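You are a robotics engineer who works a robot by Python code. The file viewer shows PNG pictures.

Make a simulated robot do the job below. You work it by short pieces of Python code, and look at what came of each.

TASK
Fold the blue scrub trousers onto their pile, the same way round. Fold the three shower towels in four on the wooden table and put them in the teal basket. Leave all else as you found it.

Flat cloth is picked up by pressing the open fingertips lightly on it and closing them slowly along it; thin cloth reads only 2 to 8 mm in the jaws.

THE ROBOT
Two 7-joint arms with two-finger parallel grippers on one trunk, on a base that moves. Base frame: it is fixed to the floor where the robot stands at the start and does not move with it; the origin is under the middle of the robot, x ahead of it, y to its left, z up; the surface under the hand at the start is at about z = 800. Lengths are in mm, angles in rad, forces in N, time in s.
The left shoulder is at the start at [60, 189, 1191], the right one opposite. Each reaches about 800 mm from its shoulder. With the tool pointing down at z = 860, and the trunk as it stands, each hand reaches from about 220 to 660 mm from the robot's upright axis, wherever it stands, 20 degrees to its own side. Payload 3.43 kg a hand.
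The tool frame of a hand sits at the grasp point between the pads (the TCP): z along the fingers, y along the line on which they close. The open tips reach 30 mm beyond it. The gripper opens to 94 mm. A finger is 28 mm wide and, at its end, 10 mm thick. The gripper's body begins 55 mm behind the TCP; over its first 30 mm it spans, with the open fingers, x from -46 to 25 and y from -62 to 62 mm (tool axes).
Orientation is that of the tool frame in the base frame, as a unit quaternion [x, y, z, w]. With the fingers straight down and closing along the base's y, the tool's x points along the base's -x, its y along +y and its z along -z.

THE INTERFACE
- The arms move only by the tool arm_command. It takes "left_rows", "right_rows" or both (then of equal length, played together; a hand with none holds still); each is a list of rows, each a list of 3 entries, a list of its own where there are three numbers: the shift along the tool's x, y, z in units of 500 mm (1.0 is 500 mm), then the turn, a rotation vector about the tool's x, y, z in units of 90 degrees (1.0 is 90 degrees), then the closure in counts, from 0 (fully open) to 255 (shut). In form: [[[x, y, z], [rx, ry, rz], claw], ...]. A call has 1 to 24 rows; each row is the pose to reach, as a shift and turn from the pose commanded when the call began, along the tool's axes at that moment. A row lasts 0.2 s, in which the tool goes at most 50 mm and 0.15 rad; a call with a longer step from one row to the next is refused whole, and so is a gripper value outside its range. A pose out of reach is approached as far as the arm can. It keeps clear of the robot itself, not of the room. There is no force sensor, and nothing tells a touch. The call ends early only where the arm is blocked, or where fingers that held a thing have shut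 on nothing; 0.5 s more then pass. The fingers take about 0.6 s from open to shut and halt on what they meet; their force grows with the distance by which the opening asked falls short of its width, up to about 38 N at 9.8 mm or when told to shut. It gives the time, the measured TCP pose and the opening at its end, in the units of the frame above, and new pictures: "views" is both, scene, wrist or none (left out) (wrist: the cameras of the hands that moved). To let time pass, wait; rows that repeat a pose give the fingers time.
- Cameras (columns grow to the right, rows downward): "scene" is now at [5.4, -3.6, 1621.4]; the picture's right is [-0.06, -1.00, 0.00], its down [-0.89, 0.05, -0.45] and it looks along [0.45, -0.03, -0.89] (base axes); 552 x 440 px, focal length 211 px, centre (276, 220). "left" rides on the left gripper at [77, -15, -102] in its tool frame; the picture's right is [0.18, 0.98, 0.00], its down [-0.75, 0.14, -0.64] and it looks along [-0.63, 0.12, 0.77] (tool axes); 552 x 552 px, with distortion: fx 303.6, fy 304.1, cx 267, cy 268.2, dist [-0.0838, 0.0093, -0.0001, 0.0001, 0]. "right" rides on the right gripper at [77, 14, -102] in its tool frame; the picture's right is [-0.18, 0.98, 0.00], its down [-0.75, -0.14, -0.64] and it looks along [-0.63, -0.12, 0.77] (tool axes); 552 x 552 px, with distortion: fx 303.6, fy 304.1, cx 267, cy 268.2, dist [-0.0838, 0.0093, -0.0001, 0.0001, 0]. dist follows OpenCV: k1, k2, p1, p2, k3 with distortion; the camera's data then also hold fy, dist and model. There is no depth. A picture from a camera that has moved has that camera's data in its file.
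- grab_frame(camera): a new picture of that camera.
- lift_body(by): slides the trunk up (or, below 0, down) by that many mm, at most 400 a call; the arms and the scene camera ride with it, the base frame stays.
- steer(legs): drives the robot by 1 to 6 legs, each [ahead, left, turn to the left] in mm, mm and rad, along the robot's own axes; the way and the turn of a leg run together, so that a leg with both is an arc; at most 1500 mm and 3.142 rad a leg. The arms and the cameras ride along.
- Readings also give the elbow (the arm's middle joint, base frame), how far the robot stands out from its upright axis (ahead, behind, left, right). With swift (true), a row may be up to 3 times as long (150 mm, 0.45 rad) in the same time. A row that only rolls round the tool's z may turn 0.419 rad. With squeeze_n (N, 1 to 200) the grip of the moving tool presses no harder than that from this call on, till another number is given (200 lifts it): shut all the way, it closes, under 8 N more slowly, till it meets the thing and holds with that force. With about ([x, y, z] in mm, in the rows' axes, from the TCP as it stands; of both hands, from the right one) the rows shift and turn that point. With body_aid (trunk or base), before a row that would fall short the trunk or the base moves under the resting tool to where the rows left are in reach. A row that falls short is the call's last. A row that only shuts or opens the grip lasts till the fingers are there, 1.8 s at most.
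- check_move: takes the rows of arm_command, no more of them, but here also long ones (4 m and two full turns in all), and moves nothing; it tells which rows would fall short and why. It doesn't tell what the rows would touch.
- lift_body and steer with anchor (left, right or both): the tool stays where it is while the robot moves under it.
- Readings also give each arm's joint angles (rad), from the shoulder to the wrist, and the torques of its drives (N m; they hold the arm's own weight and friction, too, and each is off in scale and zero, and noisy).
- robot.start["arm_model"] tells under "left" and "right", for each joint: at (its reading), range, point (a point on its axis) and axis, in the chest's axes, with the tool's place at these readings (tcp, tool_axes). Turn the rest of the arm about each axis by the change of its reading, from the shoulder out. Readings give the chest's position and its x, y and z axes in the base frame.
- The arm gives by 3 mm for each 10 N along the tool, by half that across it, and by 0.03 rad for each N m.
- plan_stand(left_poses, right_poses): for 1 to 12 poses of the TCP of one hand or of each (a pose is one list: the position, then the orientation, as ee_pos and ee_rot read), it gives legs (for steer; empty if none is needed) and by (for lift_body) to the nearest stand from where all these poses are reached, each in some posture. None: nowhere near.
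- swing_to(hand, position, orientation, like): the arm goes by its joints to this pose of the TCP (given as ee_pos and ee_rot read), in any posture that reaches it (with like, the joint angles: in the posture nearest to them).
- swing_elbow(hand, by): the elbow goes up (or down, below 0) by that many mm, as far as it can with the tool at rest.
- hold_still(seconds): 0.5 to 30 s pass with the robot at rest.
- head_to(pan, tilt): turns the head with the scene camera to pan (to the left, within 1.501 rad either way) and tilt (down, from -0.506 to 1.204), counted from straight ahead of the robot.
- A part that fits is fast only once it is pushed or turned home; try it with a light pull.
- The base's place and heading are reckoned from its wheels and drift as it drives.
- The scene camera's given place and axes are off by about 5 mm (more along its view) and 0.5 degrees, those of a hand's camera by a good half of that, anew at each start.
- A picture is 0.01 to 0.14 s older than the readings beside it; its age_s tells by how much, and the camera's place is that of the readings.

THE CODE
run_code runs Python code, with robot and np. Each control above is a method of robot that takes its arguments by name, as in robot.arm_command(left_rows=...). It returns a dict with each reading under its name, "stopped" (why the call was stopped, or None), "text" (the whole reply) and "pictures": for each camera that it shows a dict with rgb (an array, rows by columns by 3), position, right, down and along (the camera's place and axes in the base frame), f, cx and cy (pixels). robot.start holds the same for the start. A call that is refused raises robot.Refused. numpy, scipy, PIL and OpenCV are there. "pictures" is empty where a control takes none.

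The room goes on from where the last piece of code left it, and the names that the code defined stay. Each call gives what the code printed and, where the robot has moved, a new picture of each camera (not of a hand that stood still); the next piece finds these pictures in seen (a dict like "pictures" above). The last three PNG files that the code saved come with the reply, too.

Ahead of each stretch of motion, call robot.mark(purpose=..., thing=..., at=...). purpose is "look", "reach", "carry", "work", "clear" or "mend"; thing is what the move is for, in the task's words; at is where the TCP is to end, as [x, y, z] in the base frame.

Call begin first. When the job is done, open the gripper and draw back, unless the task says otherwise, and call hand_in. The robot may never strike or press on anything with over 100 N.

Request:
begin()

```text
The code runs in /workdir/runs/start0.
time: 0.0
left_ee_pos: [478.6, 263.2, 1037.1]
left_ee_rot: [0.004, 1.0, 0.002, 0.003]
left_grip_width: 94.0
left_joint angles: [0.175, 0.511, 0.274, 1.613, -0.003, 0.737, -0.18]
left_joint torques: [-0.32, -13.77, -9.48, -3.97, -0.12, -0.04, -0.06]
left_elbow: [271.1, 225.9, 1417.0]
right_ee_pos: [318.5, -146.5, 1014.2]
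right_ee_rot: [-0.002, 1.0, 0.001, 0.001]
right_grip_width: 94.0
right_joint angles: [-0.161, 0.141, 0.438, 2.225, 0.003, 0.335, 0.154]
right_joint torques: [0.34, -6.88, -5.84, -3.31, 0.0, -0.11, 0.08]
right_elbow: [196.1, -167.0, 1462.0]
trunk travel left (down, up): [-763.0, 227.0]
robot x, y, heading: [2.6, 1.7, 0.002]
stands out: [530.0, 230.0, 320.0, 260.0]
chest position: [0.8, 0.2, 1191.7]
chest axes: [[1.0, 0.0, -0.0007], [0.0, 1.0, -0.0002], [0.0007, 0.0002, 1.0]]
head pan, tilt: [-0.059, 1.105]
at 0 s; pictures: scene, right, left
```

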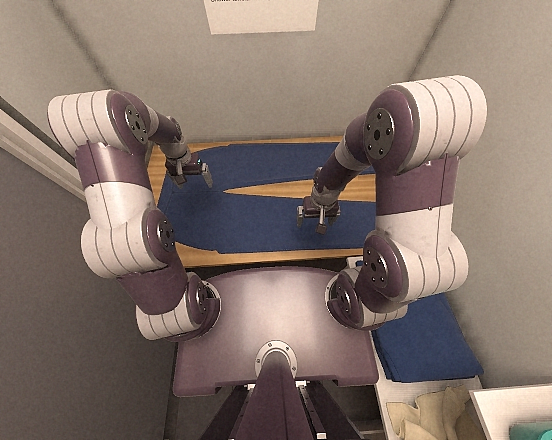

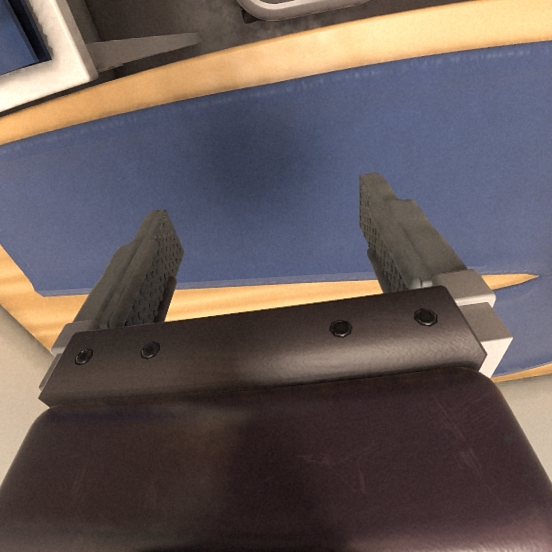

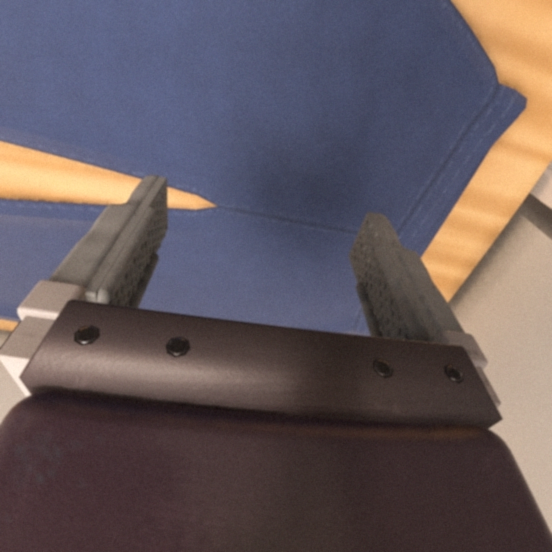

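```python
import numpy as np, cv2
from PIL import Image
s=robot.start
print(s.keys())
for k,v in s.items():
    if k not in('pictures','text'): print(k,v)
for c,p in s['pictures'].items():
    print(c,{k:v for k,v in p.items() if k!='rgb'})
def save(p,name,scale=2,box=None):
    im=p['rgb'] if isinstance(p,dict) else p
    if box: im=im[box[1]:box[3],box[0]:box[2]]
    im=cv2.resize(im,None,fx=scale,fy=scale,interpolation=cv2.INTER_CUBIC)
    Image.fromarray(im).save(name)
save(s['pictures']['scene'],'s0.png',2.5)
```

```text
dict_keys(['stopped', 'text', 'time', 'left_ee_pos', 'left_ee_rot', 'left_grip_width', 'left_joint angles', 'left_joint torques', 'left_elbow', 'right_ee_pos', 'right_ee_rot', 'right_grip_width', 'right_joint angles', 'right_joint torques', 'right_elbow', 'trunk travel left (down, up)', 'robot x, y, heading', 'stands out', 'chest position', 'chest axes', 'head pan, tilt', 'pictures', 'arm_model'])
stopped None
time 0.0
left_ee_pos [478.6, 263.2, 1037.1]
left_ee_rot [0.004, 1.0, 0.002, 0.003]
left_grip_width 94.0
left_joint angles [0.175, 0.511, 0.274, 1.613, -0.003, 0.737, -0.18]
left_joint torques [-0.32, -13.77, -9.48, -3.97, -0.12, -0.04, -0.06]
left_elbow [271.1, 225.9, 1417.0]
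right_ee_pos [318.5, -146.5, 1014.2]
right_ee_rot [-0.002, 1.0, 0.001, 0.001]
right_grip_width 94.0
right_joint angles [-0.161, 0.141, 0.438, 2.225, 0.003, 0.335, 0.154]
right_joint torques [0.34, -6.88, -5.84, -3.31, 0.0, -0.11, 0.08]
right_elbow [196.1, -167.0, 1462.0]
trunk travel left (down, up) [-763.0, 227.0]
robot x, y, heading [2.6, 1.7, 0.002]
stands out [530.0, 230.0, 320.0, 260.0]
chest position [0.8, 0.2, 1191.7]
chest axes [[1.0, 0.0, -0.0007], [0.0, 1.0, -0.0002], [0.0007, 0.0002, 1.0]]
head pan, tilt [-0.059, 1.105]
arm_model {'left': {'at': [0.17471, 0.51068, 0.27489, 1.61234, -0.00332, 0.7367, -0.17907], 'range': [[-2.25147, 2.25147], [-0.31416, 2.70526], [-0.45379, 1.65806], [0.03491, 2.56563], [-2.86234, 2.86234], [-2.00713, 0.95993], [-3.00197, 3.00197]], 'point': [[59.2, 188.7, -100.8], [59.1, 188.6, -0.8], [135.4, 202.1, 137.7], [270.1, 225.9, 225.6], [353.0, 240.5, 185.4], [475.7, 262.2, 50.2], [476.2, 262.4, -19.8]], 'axis': [[-0.0007, -0.0002, 1.0], [-0.1738, 0.9848, 0.0], [-0.1738, 0.9848, 0.0], [-0.1738, 0.9848, 0.0], [-0.6673, -0.1178, 0.7354], [-0.1714, 0.9852, 0.0023], [-0.0074, -0.0036, 1.0]], 'slides': [False, False, False, False, False, False, False], 'tcp': [477.2, 262.9, -154.8], 'tool_axes': [[-0.9999, 0.0068, -0.0073], [0.0068, 1.0, 0.0037], [0.0074, 0.0036, -1.0]]}, 'right': {'at': [-0.16109, 0.14067, 0.43773, 2.22564, 0.00384, 0.33423, 0.15394], 'range': [[-2.25147, 2.25147], [-0.31416, 2.70526], [-0.45379, 1.65806], [0.03491, 2.56563], [-2.86234, 2.86234], [-2.00713, 0.95993], [-3.00197, 3.00197]], 'point': [[59.2, -189.0, -100.9], [59.1, -189.0, -0.9], [81.0, -185.5, 156.3], [195.2, -166.9, 270.4], [255.9, -157.1, 200.2], [316.1, -147.3, 26.7], [316.4, -147.1, -43.3]], 'axis': [[0.0007, 0.0002, -1.0], [-0.1604, 0.9871, 0.0], [-0.1604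, 0.9871, 0.0], [-0.1604, 0.9871, 0.0], [0.3275, 0.0532, -0.9433], [-0.1567, 0.9876, 0.0013], [0.0037, 0.0019, -1.0]], 'slides': [False, False, False, False, False, False, False], 'tcp': [316.9, -146.9, -178.3], 'tool_axes': [[-1.0, -0.0034, -0.0037], [-0.0034, 1.0, 0.0019], [0.0037, 0.0019, -1.0]]}}
scene {'position': array([   5.4,   -3.6, 1621.4]), 'right': array([-5.890e-02, -9.983e-01,  2.000e-04]), 'down': array([-0.8922,  0.0526, -0.4487]), 'along': array([ 0.4479, -0.0266, -0.8937]), 'f': 210.8, 'cx': 276.0, 'cy': 220.0, 'age_s': 0.092}
right {'position': array([ 240.9, -132.7, 1116.2]), 'right': array([0.1804, 0.9836, 0.0033]), 'down': array([ 0.7522, -0.1401,  0.6439]), 'along': array([ 0.6338, -0.1136, -0.7652]), 'f': 303.6, 'cx': 267.0, 'cy': 268.2, 'fy': 304.1, 'dist': array([-0.0838,  0.0093, -0.0001,  0.0001,  0.    ]), 'model': 'radial', 'age_s': 0.103}
left {'position': array([ 401.4,  247.9, 1137. ]), 'right': array([-0.1778,  0.984 ,  0.0033]), 'down': array([0.7502, 0.1334, 0.6476]), 'along': array([ 0.6368,  0.1176, -0.762 ]), 'f': 303.6, 'cx': 267.0, 'cy': 268.2, 'fy': 304.1, 'dist': array([-0.0838,  0.0093, -0.0001,  0.0001,  0.    ]), 'model': 'radial', 'age_s': 0.098}
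at 0 s; pictures: s0.png
```

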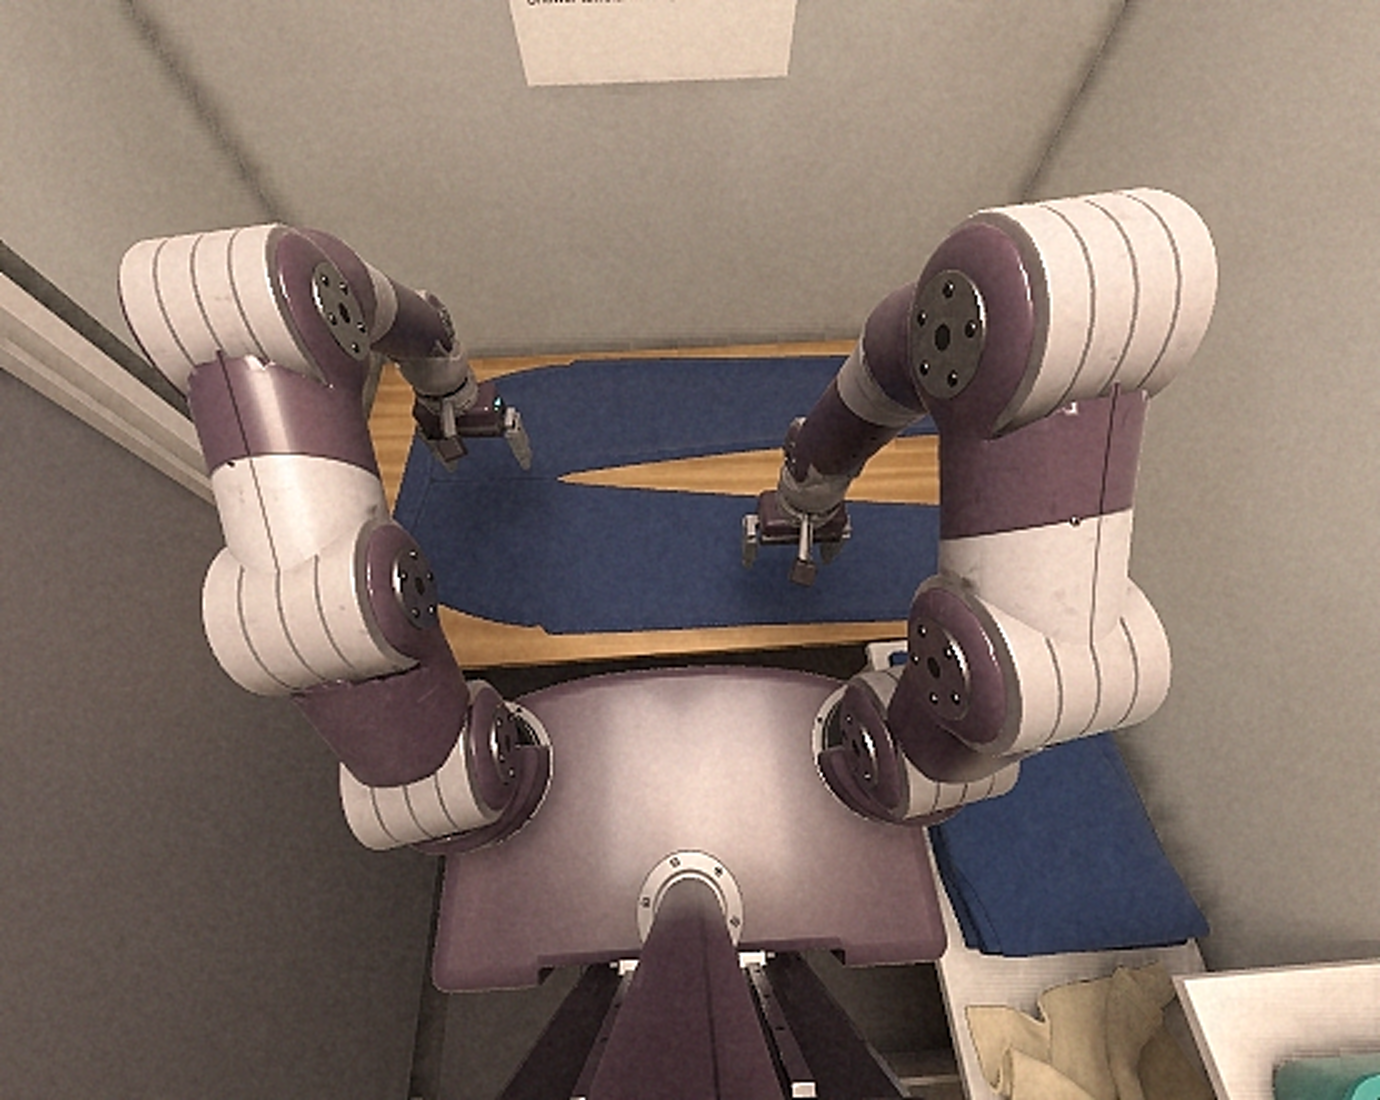

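```python
robot.mark(purpose="look",thing="notice on the wall",at=[318.5,-146.5,1014.2])
r=robot.head_to(pan=0.0,tilt=0.2); P_not=r['pictures']['scene']; save(P_not,'a.png',2.5)
robot.mark(purpose="look",thing="pile, shower towels and teal basket",at=[318.5,-146.5,1014.2])
r=robot.head_to(pan=-1.5,tilt=0.95); P_r=r['pictures']['scene']; save(P_r,'b.png',2.5)
print(r['text'])
print({k:v for k,v in P_r.items() if k!='rgb'})
```

```text
time: 3.6
left_ee_pos: [478.4, 262.9, 1037.2]
left_ee_rot: [0.004, 1.0, 0.002, 0.003]
left_grip_width: 94.0
left_joint angles: [0.175, 0.51, 0.276, 1.613, -0.003, 0.737, -0.178]
left_joint torques: [-0.22, -13.74, -9.39, -4.11, -0.11, -0.03, -0.03]
left_elbow: [271.1, 225.9, 1417.0]
right_ee_pos: [318.2, -146.4, 1013.9]
right_ee_rot: [-0.002, 1.0, 0.001, 0.001]
right_grip_width: 94.0
right_joint angles: [-0.162, 0.141, 0.438, 2.225, 0.003, 0.333, 0.155]
right_joint torques: [0.37, -6.95, -5.76, -3.25, 0.0, -0.12, 0.08]
right_elbow: [196.9, -166.9, 1462.1]
trunk travel left (down, up): [-763.0, 227.0]
robot x, y, heading: [2.6, 1.7, 0.002]
stands out: [530.0, 230.0, 320.0, 260.0]
chest position: [0.8, 0.2, 1191.7]
chest axes: [[1.0, 0.0, -0.0007], [0.0, 1.0, -0.0001], [0.0007, 0.0001, 1.0]]
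head pan, tilt: [-1.497, 0.948]
{'position': array([ -53.4,  -74.4, 1632.4]), 'right': array([-9.974e-01, -7.260e-02,  7.000e-04]), 'down': array([-0.0594,  0.8103, -0.583 ]), 'along': array([ 0.0417, -0.5815, -0.8125]), 'f': 210.8, 'cx': 276.0, 'cy': 220.0, 'age_s': 0.092}
at 4 s; pictures: scene, a.png, b.png
```

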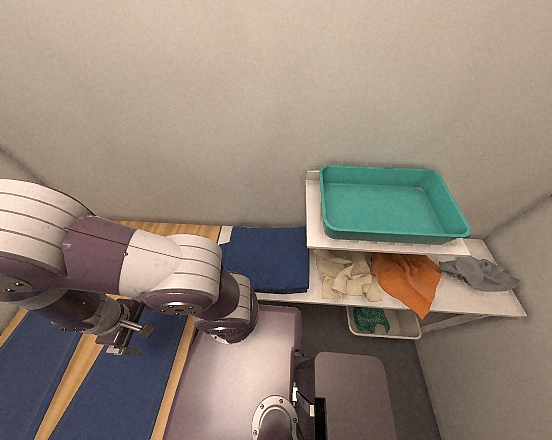

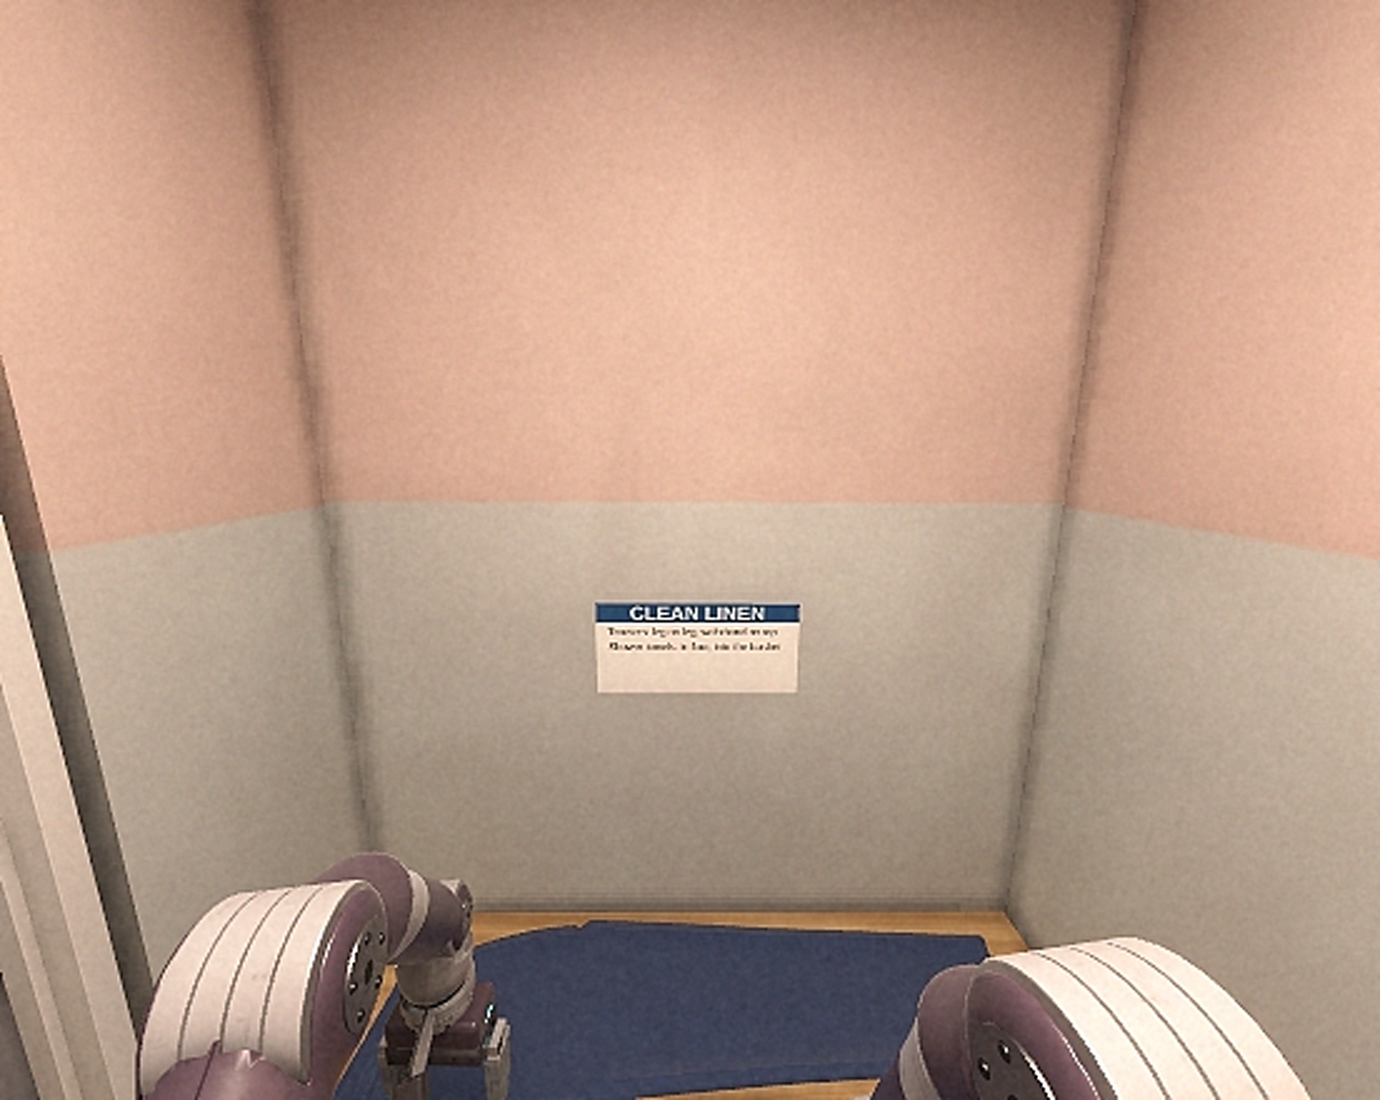

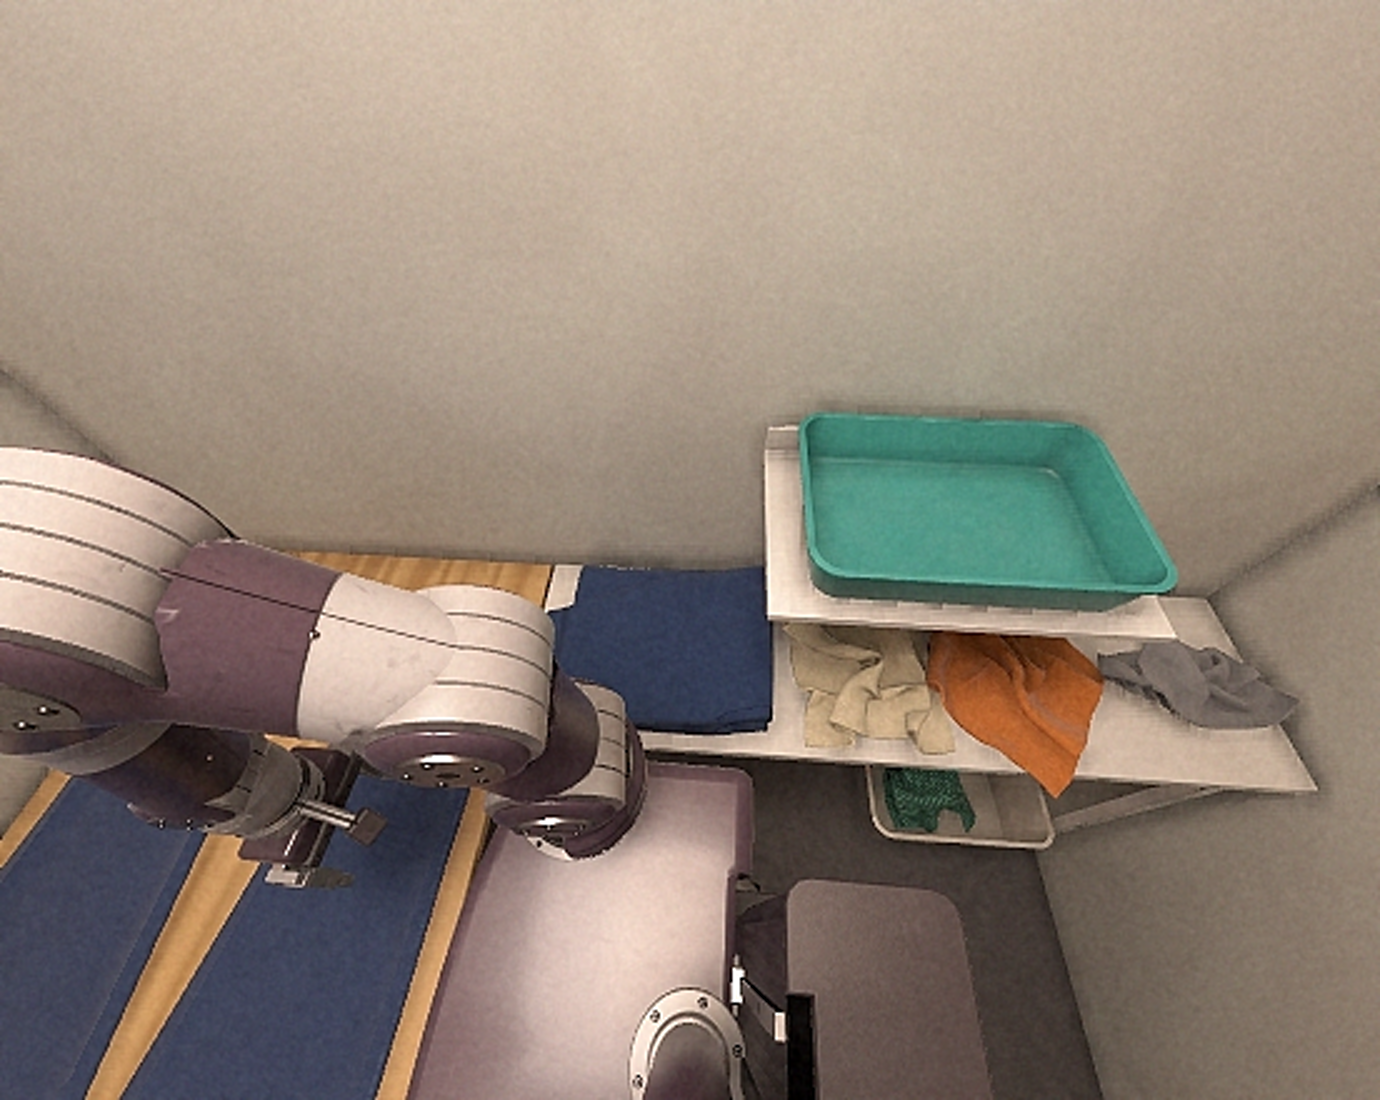

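```python
save(P_not,'a.png',10,(232,235,328,282))
def grab(cam,n=4):
    ps=[robot.grab_frame(camera=cam)['pictures'][cam] for i in range(n)]
    p=dict(ps[-1]); p['rgb']=np.mean([q['rgb'].astype(float) for q in ps],axis=0).round().astype(np.uint8)
    return p
P_r=grab('scene',6)
def bright(im,g=0.6): return (255*(im/255.)**g).astype(np.uint8)
save(bright(P_r['rgb']),'b.png',10,(205,215,325,310))
save(P_r,'c.png',6,(300,230,540,345))
```

```text
at 4 s; pictures: a.png, b.png, c.png
```

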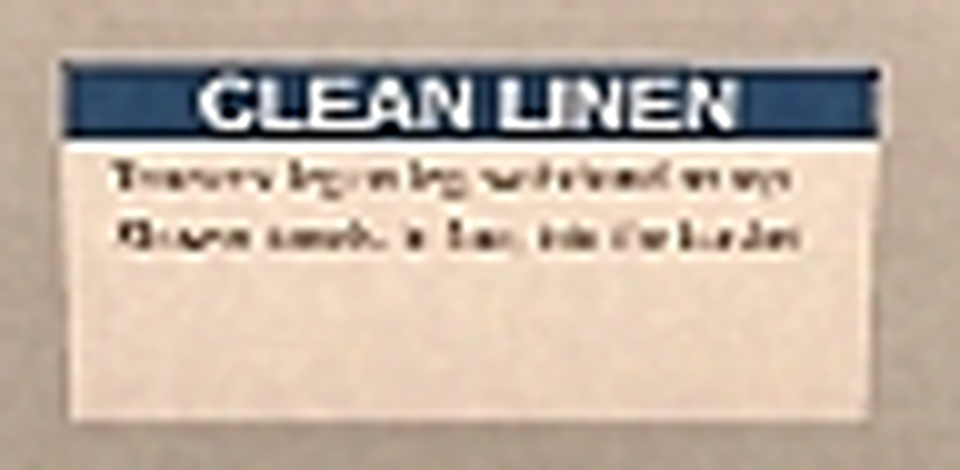

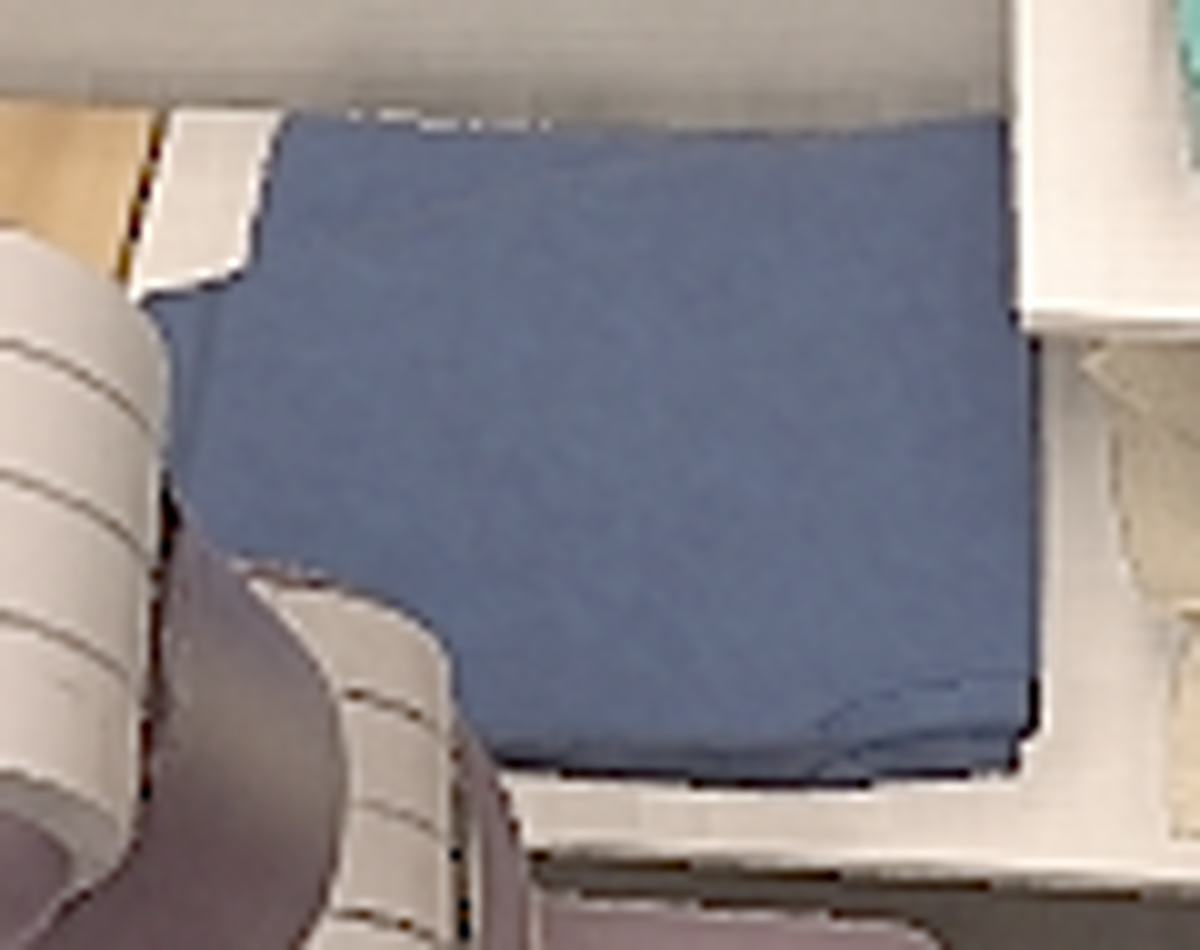

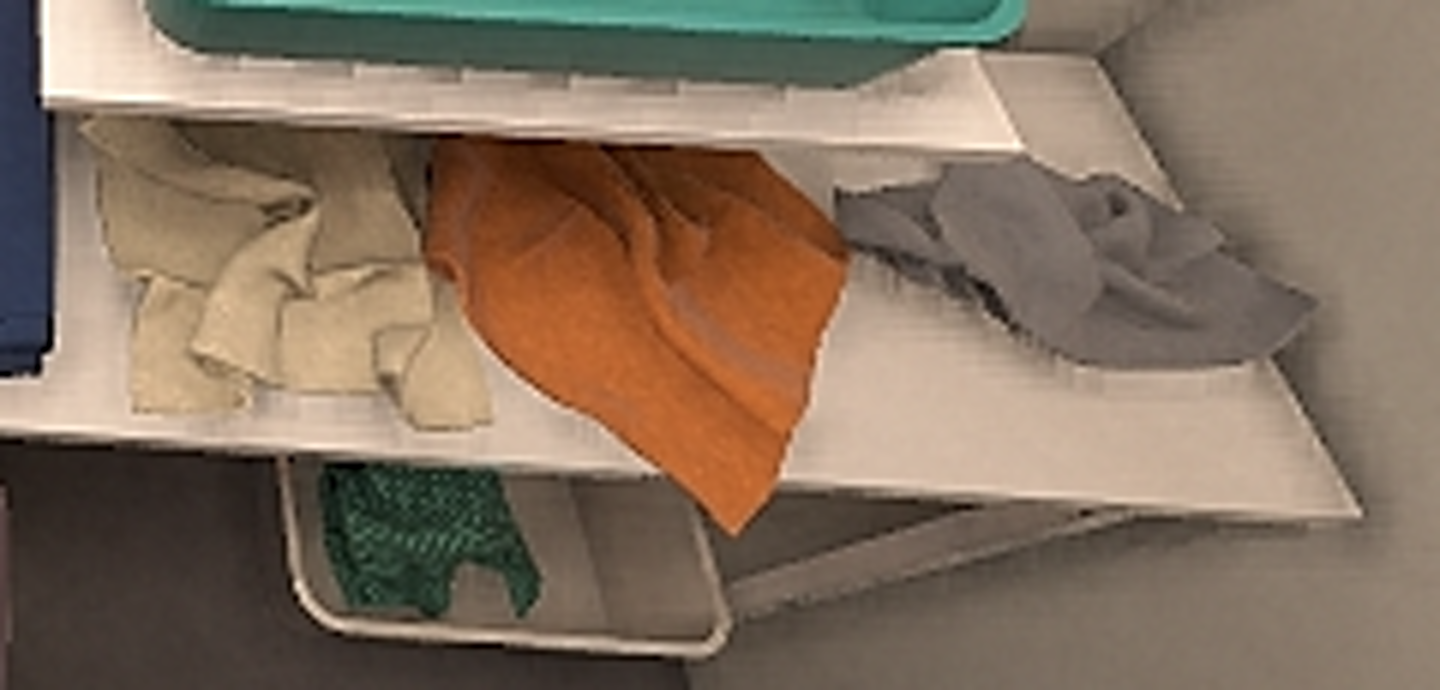

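```python
from scipy.spatial.transform import Rotation as Rot
from PIL import ImageDraw
def ray(p,u,v):
    if 'dist' in p and p['dist'] is not None:
        K=np.array([[p['f'],0,p['cx']],[0,p.get('fy',p['f']),p['cy']],[0,0,1.]])
        x,y=cv2.undistortPoints(np.array([[[u,v]]],float),K,np.array(p['dist'],float))[0,0]
    else: x,y=(u-p['cx'])/p['f'],(v-p['cy'])/p['f']
    d=x*np.array(p['right'])+y*np.array(p['down'])+np.array(p['along'])
    return np.array(p['position'],float),d/np.linalg.norm(d)
def onz(p,u,v,z):
    o,d=ray(p,u,v); return o+d*(z-o[2])/d[2]
def proj(p,X):
    X=np.asarray(X,float)-np.array(p['position'])
    x=X@np.array(p['right']);y=X@np.array(p['down']);z=X@np.array(p['along'])
    x=x/z;y=y/z
    bad=z<=0
    if 'dist' in p and p['dist'] is not None:
        k1,k2,p1,p2,k3=p['dist'];r2=x*x+y*y
        bad=bad|(r2>3.0)
        f=1+k1*r2+k2*r2*r2+k3*r2**3
        x,y=x*f+2*p1*x*y+p2*(r2+2*x*x),y*f+p1*(r2+2*y*y)+2*p2*x*y
    u=p['cx']+p['f']*x;v=p['cy']+p.get('fy',p['f'])*y
    return np.where(bad,-1e4,u),np.where(bad,-1e4,v)
def tri(*obs):
    A=np.zeros((3,3));b=np.zeros(3);rs=[]
    for p,u,v in obs:
        o,d=ray(p,u,v);M=np.eye(3)-np.outer(d,d);A+=M;b+=M@o;rs.append((o,d))
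    X=np.linalg.solve(A,b)
    return X.round(1),[round(float(np.linalg.norm(np.cross(X-o,d))),1) for o,d in rs]
def ortho(p,z,xr,yr,name,s=1.0,g=0.75,step=100,pts=()):
    # up = +x, left = +y
    xs=np.arange(xr[1],xr[0],-1/s);ys=np.arange(yr[1],yr[0],-1/s)
    Y,X=np.meshgrid(ys,xs)
    u,v=proj(p,np.stack([X,Y,np.full_like(X,z)],-1))
    im=cv2.remap(p['rgb'],u.astype(np.float32),v.astype(np.float32),cv2.INTER_CUBIC)
    im=bright(im,g); raw=im.copy()
    I=Image.fromarray(im);D=ImageDraw.Draw(I,'RGBA')
    for x in range(int(np.ceil(xr[0]/step))*step,int(xr[1])+1,step):
        r=(xr[1]-x)*s;D.line([(0,r),(I.width,r)],fill=(255,255,0,60));D.text((2,r),f'x{x}',fill=(255,0,0,255))
    for y in range(int(np.ceil(yr[0]/step))*step,int(yr[1])+1,step):
        c=(yr[1]-y)*s;D.line([(c,0),(c,I.height)],fill=(255,255,0,60));D.text((c+2,2),f'y{y}',fill=(255,0,0,255))
    for q in pts:
        c=(yr[1]-q[1])*s;r=(xr[1]-q[0])*s;D.ellipse([c-4,r-4,c+4,r+4],outline=(255,0,0,255))
    if name: I.save(name)
    return raw
P0=s['pictures']
ortho(P0['scene'],800,(-400,900),(-800,700),'a.png',0.9)
ortho(P_r,800,(-1000,900),(-900,100),'b.png',0.8)
ortho(P0['right'],800,(100,900),(-800,700),'c.png',0.9)
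```

```text
at 4 s; pictures: a.png, b.png, c.png
```

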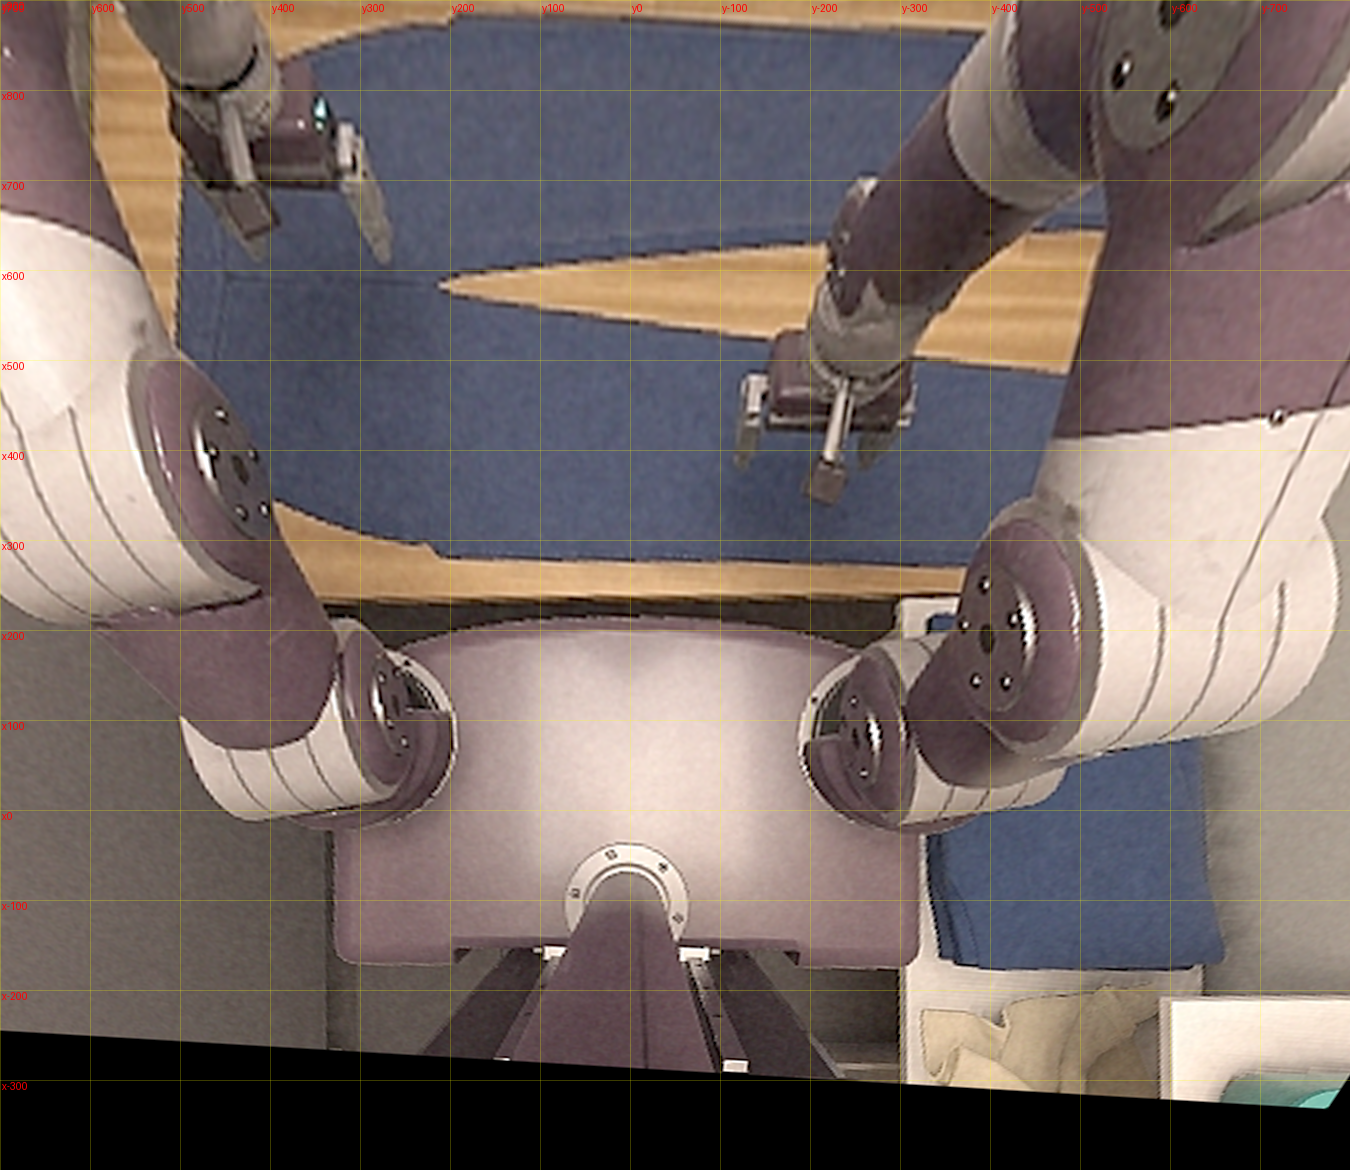

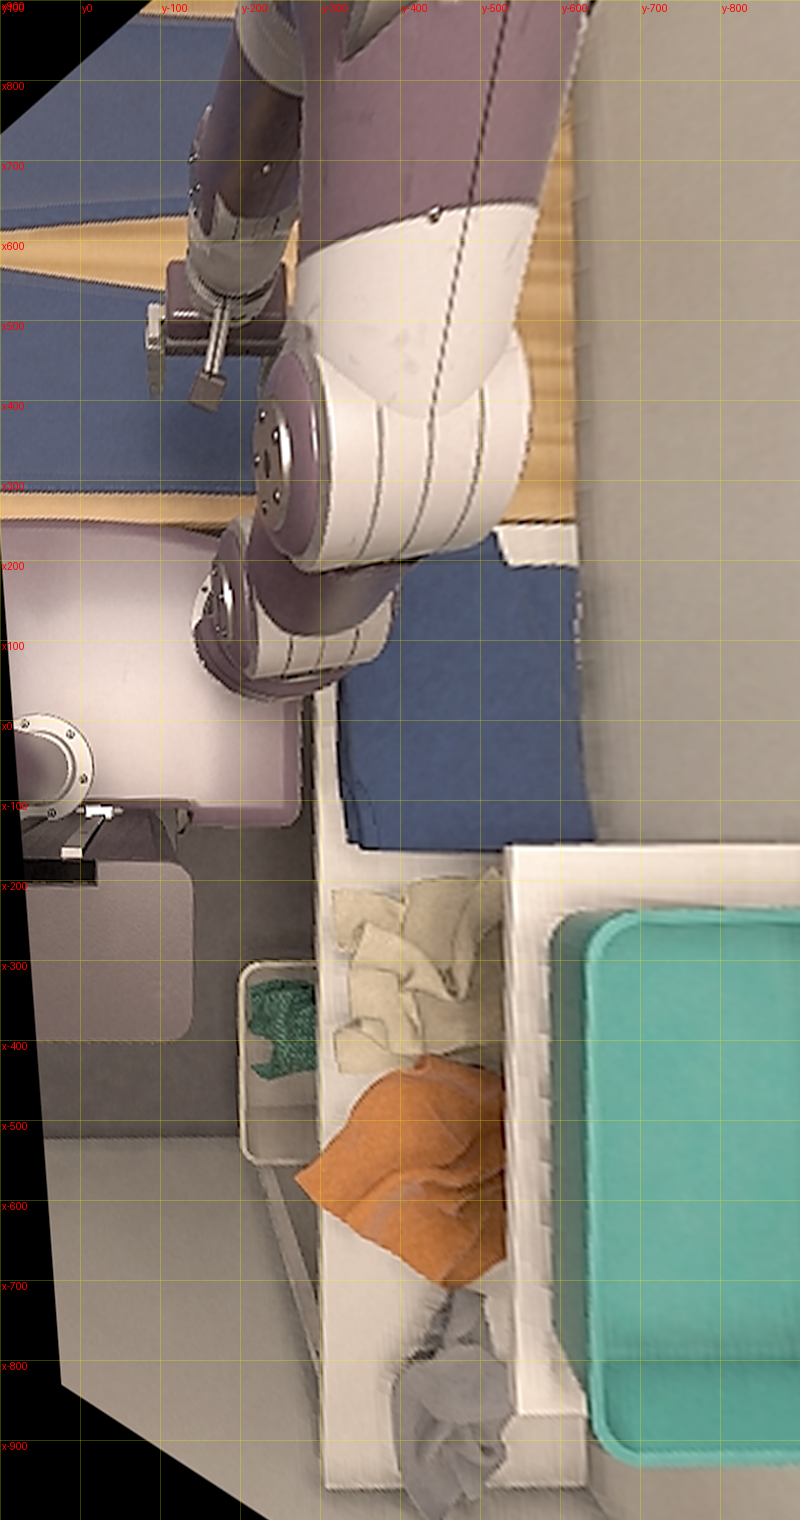

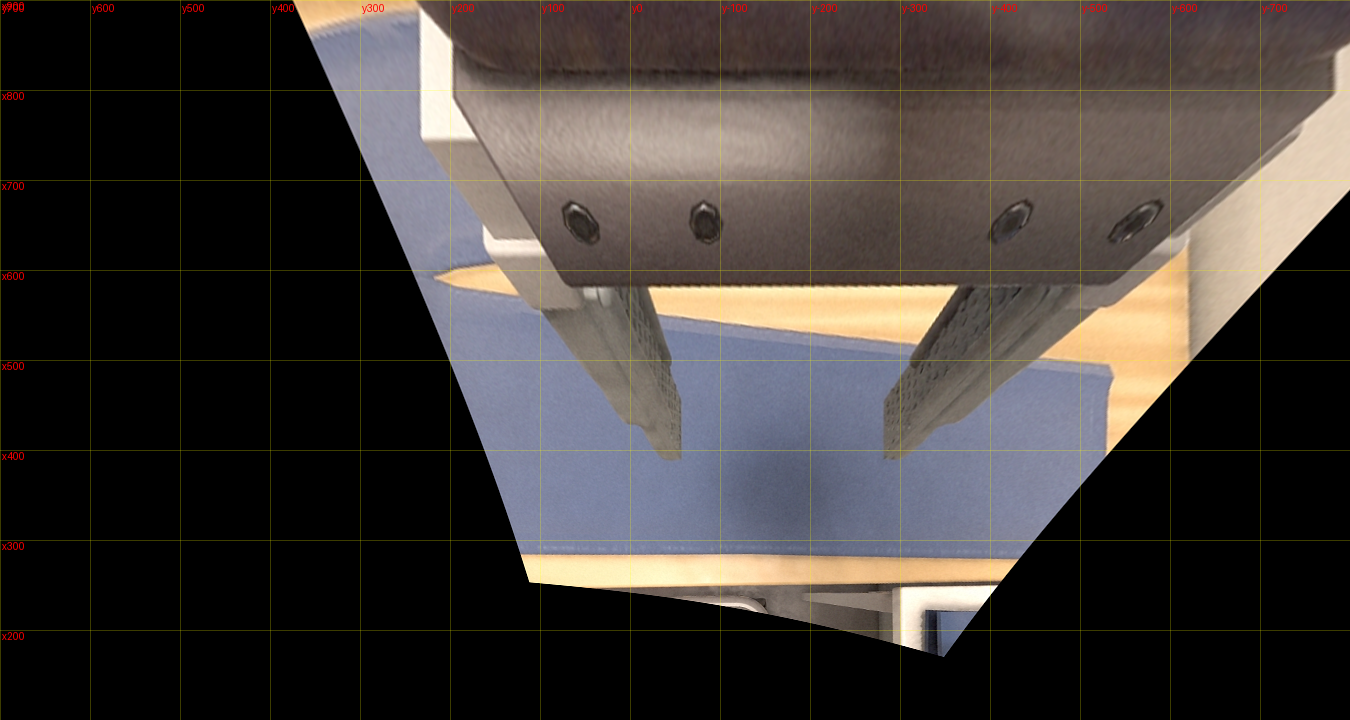

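```python
robot.mark(purpose="look",thing="room at the left of the wooden table",at=[478.6,263.2,1037.1])
r=robot.head_to(pan=1.35,tilt=1.0); P_l=grab('scene'); save(bright(P_l['rgb']),'a.png',2.5)
ortho(P0['left'],800,(200,1000),(-300,700),'b.png',1.2)
ortho(P_not,800,(500,1000),(-700,700),'c.png',1.0)
```

```text
at 6 s; pictures: scene, a.png, b.png, c.png
```

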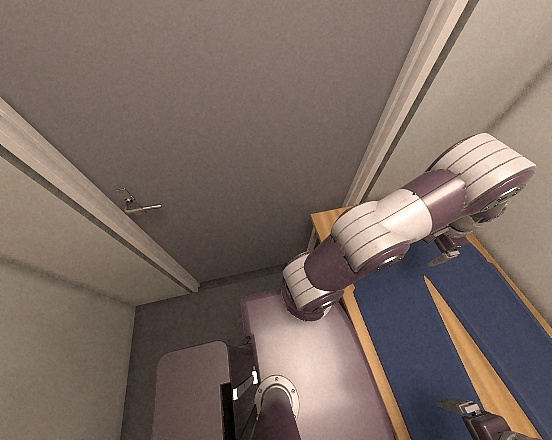

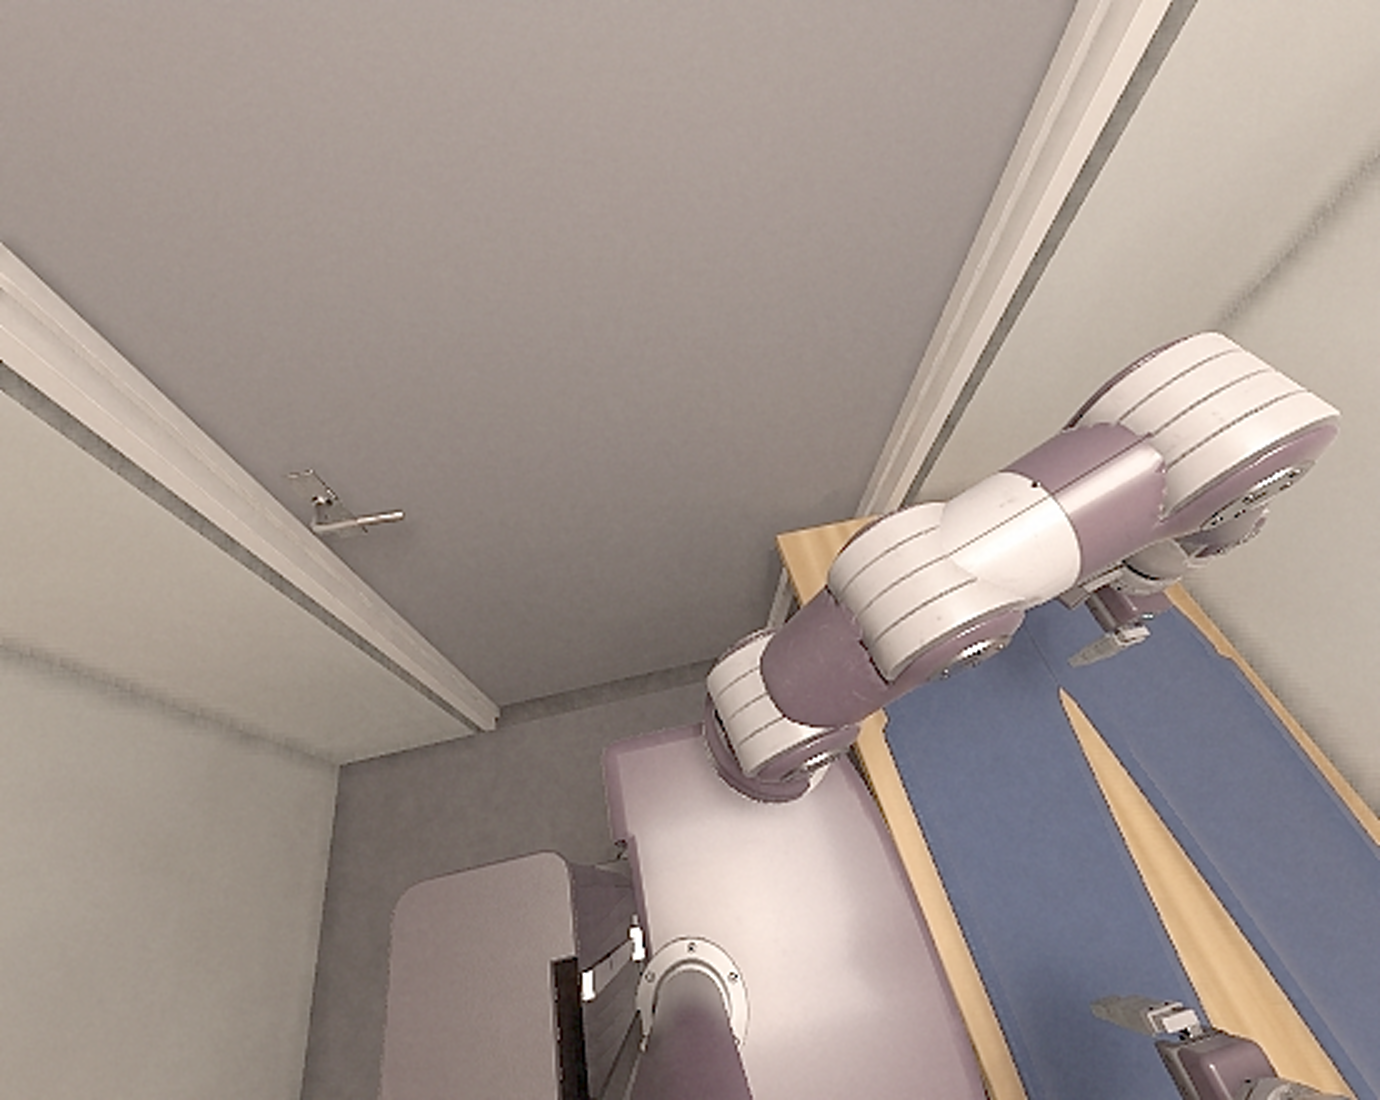

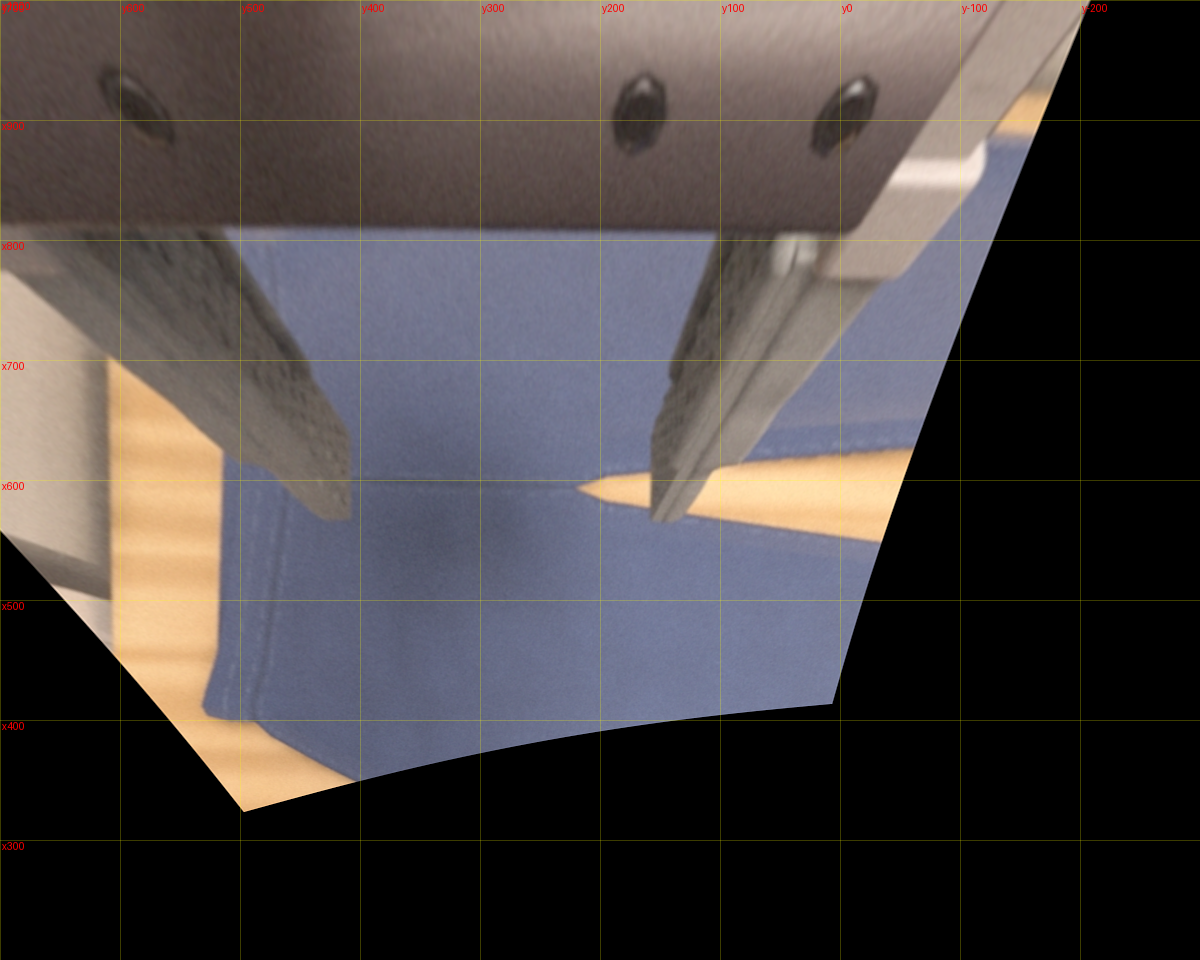

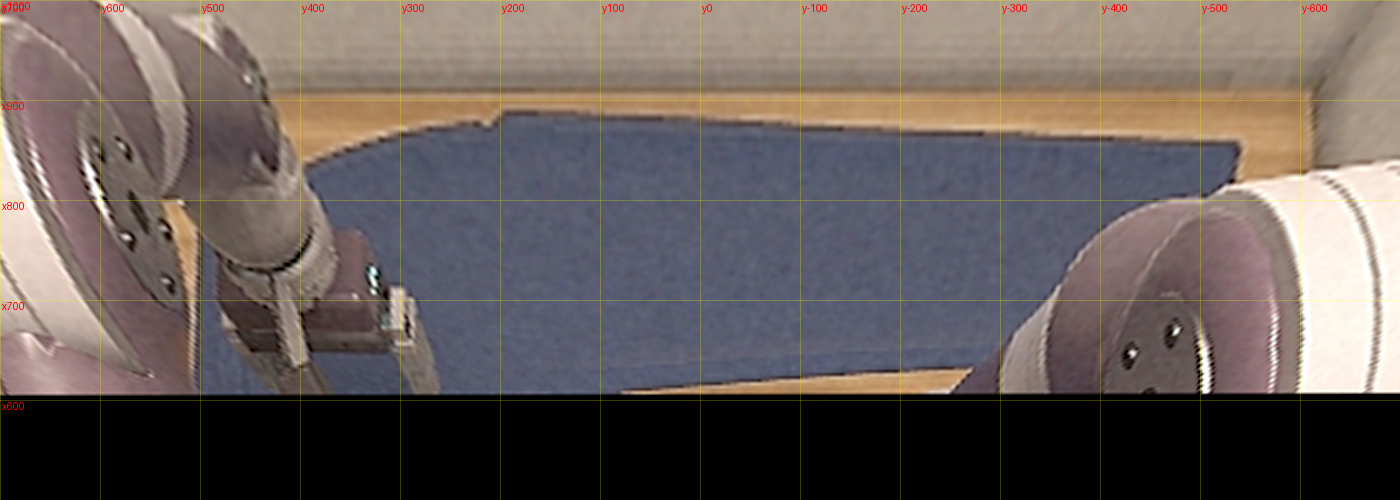

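```python
PR=grab('right')
save(bright(PR['rgb'],0.5),'a.png',3,(0,0,450,130))
save(bright(P0['scene']['rgb'],0.45),'b.png',5,(150,240,400,440))
ortho(P_l,0,(-1200,900),(-100,1000),'c.png',0.6)
AM=s['arm_model']
def fk(side,q):
    m=AM[side];R=np.eye(3);t=np.zeros(3);pts=[]
    for i in range(7):
        a=np.array(m['axis'][i]);a=a/np.linalg.norm(a);p=np.array(m['point'][i])
        pts.append(R@p+t)
        Ri=Rot.from_rotvec(a*(q[i]-m['at'][i])).as_matrix()
        t=R@(p-Ri@p)+t;R=R@Ri
    return R@np.array(m['tcp'])+t,R@np.array(m['tool_axes']).T,np.array(pts)
for sd in('left','right'):
    P=np.array(AM[sd]['point']);print(np.linalg.norm(np.diff(np.vstack([P,AM[sd]['tcp']]),axis=0),axis=1))
    print(fk(sd,np.zeros(7)))
```

```text
[100.0001     158.70157529 162.59440335  93.28242064 183.86195909
  70.0020714  135.00462955]
(array([ 58.47462431, 188.55400228, 792.22695894]), array([[ 9.99949425e-01,  1.31221900e-05, -9.03449946e-04],
       [-3.94949994e-05,  1.00002996e+00, -1.03561240e-04],
       [ 8.28592451e-04,  5.38943959e-05,  1.00003345e+00]]), array([[  59.2       ,  188.7       , -100.8       ],
       [  59.08655089,  188.60643252,   -0.80000813],
       [  58.99459699,  188.62050107,  157.9015399 ],
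       [  93.53905752,  188.62716073,  316.78394988],
       [  58.80490421,  188.58733276,  403.35846697],
       [  58.63409071,  188.60937102,  587.22034539],
       [  58.5974943 ,  188.55397666,  657.2223853 ]]))
[100.00005    158.75673214 162.50049231  93.31971925 183.90848268
  70.00092857 135.00107407]
(array([  58.50829859, -189.14730914,  792.16274297]), array([[ 1.00001244e+00, -1.27345626e-04, -6.08724283e-04],
       [ 1.20245463e-04,  1.00000757e+00, -1.30270864e-04],
       [ 6.02282425e-04,  1.17613337e-04,  1.00000846e+00]]), array([[  59.2       , -189.        , -100.9       ],
       [  59.10359629, -188.99544711,   -0.89999657],
       [  59.02555877, -189.07158987,  157.85669813],
       [  93.53653195, -189.04751232,  316.6502816 ],
       [  58.77107451, -189.1200959 ,  403.25240455],
       [  58.68438699, -189.12384382,  587.16086676],
       [  58.5907774 , -189.07322128,  657.16171443]]))
at 6 s; pictures: a.png, b.png, c.png
```

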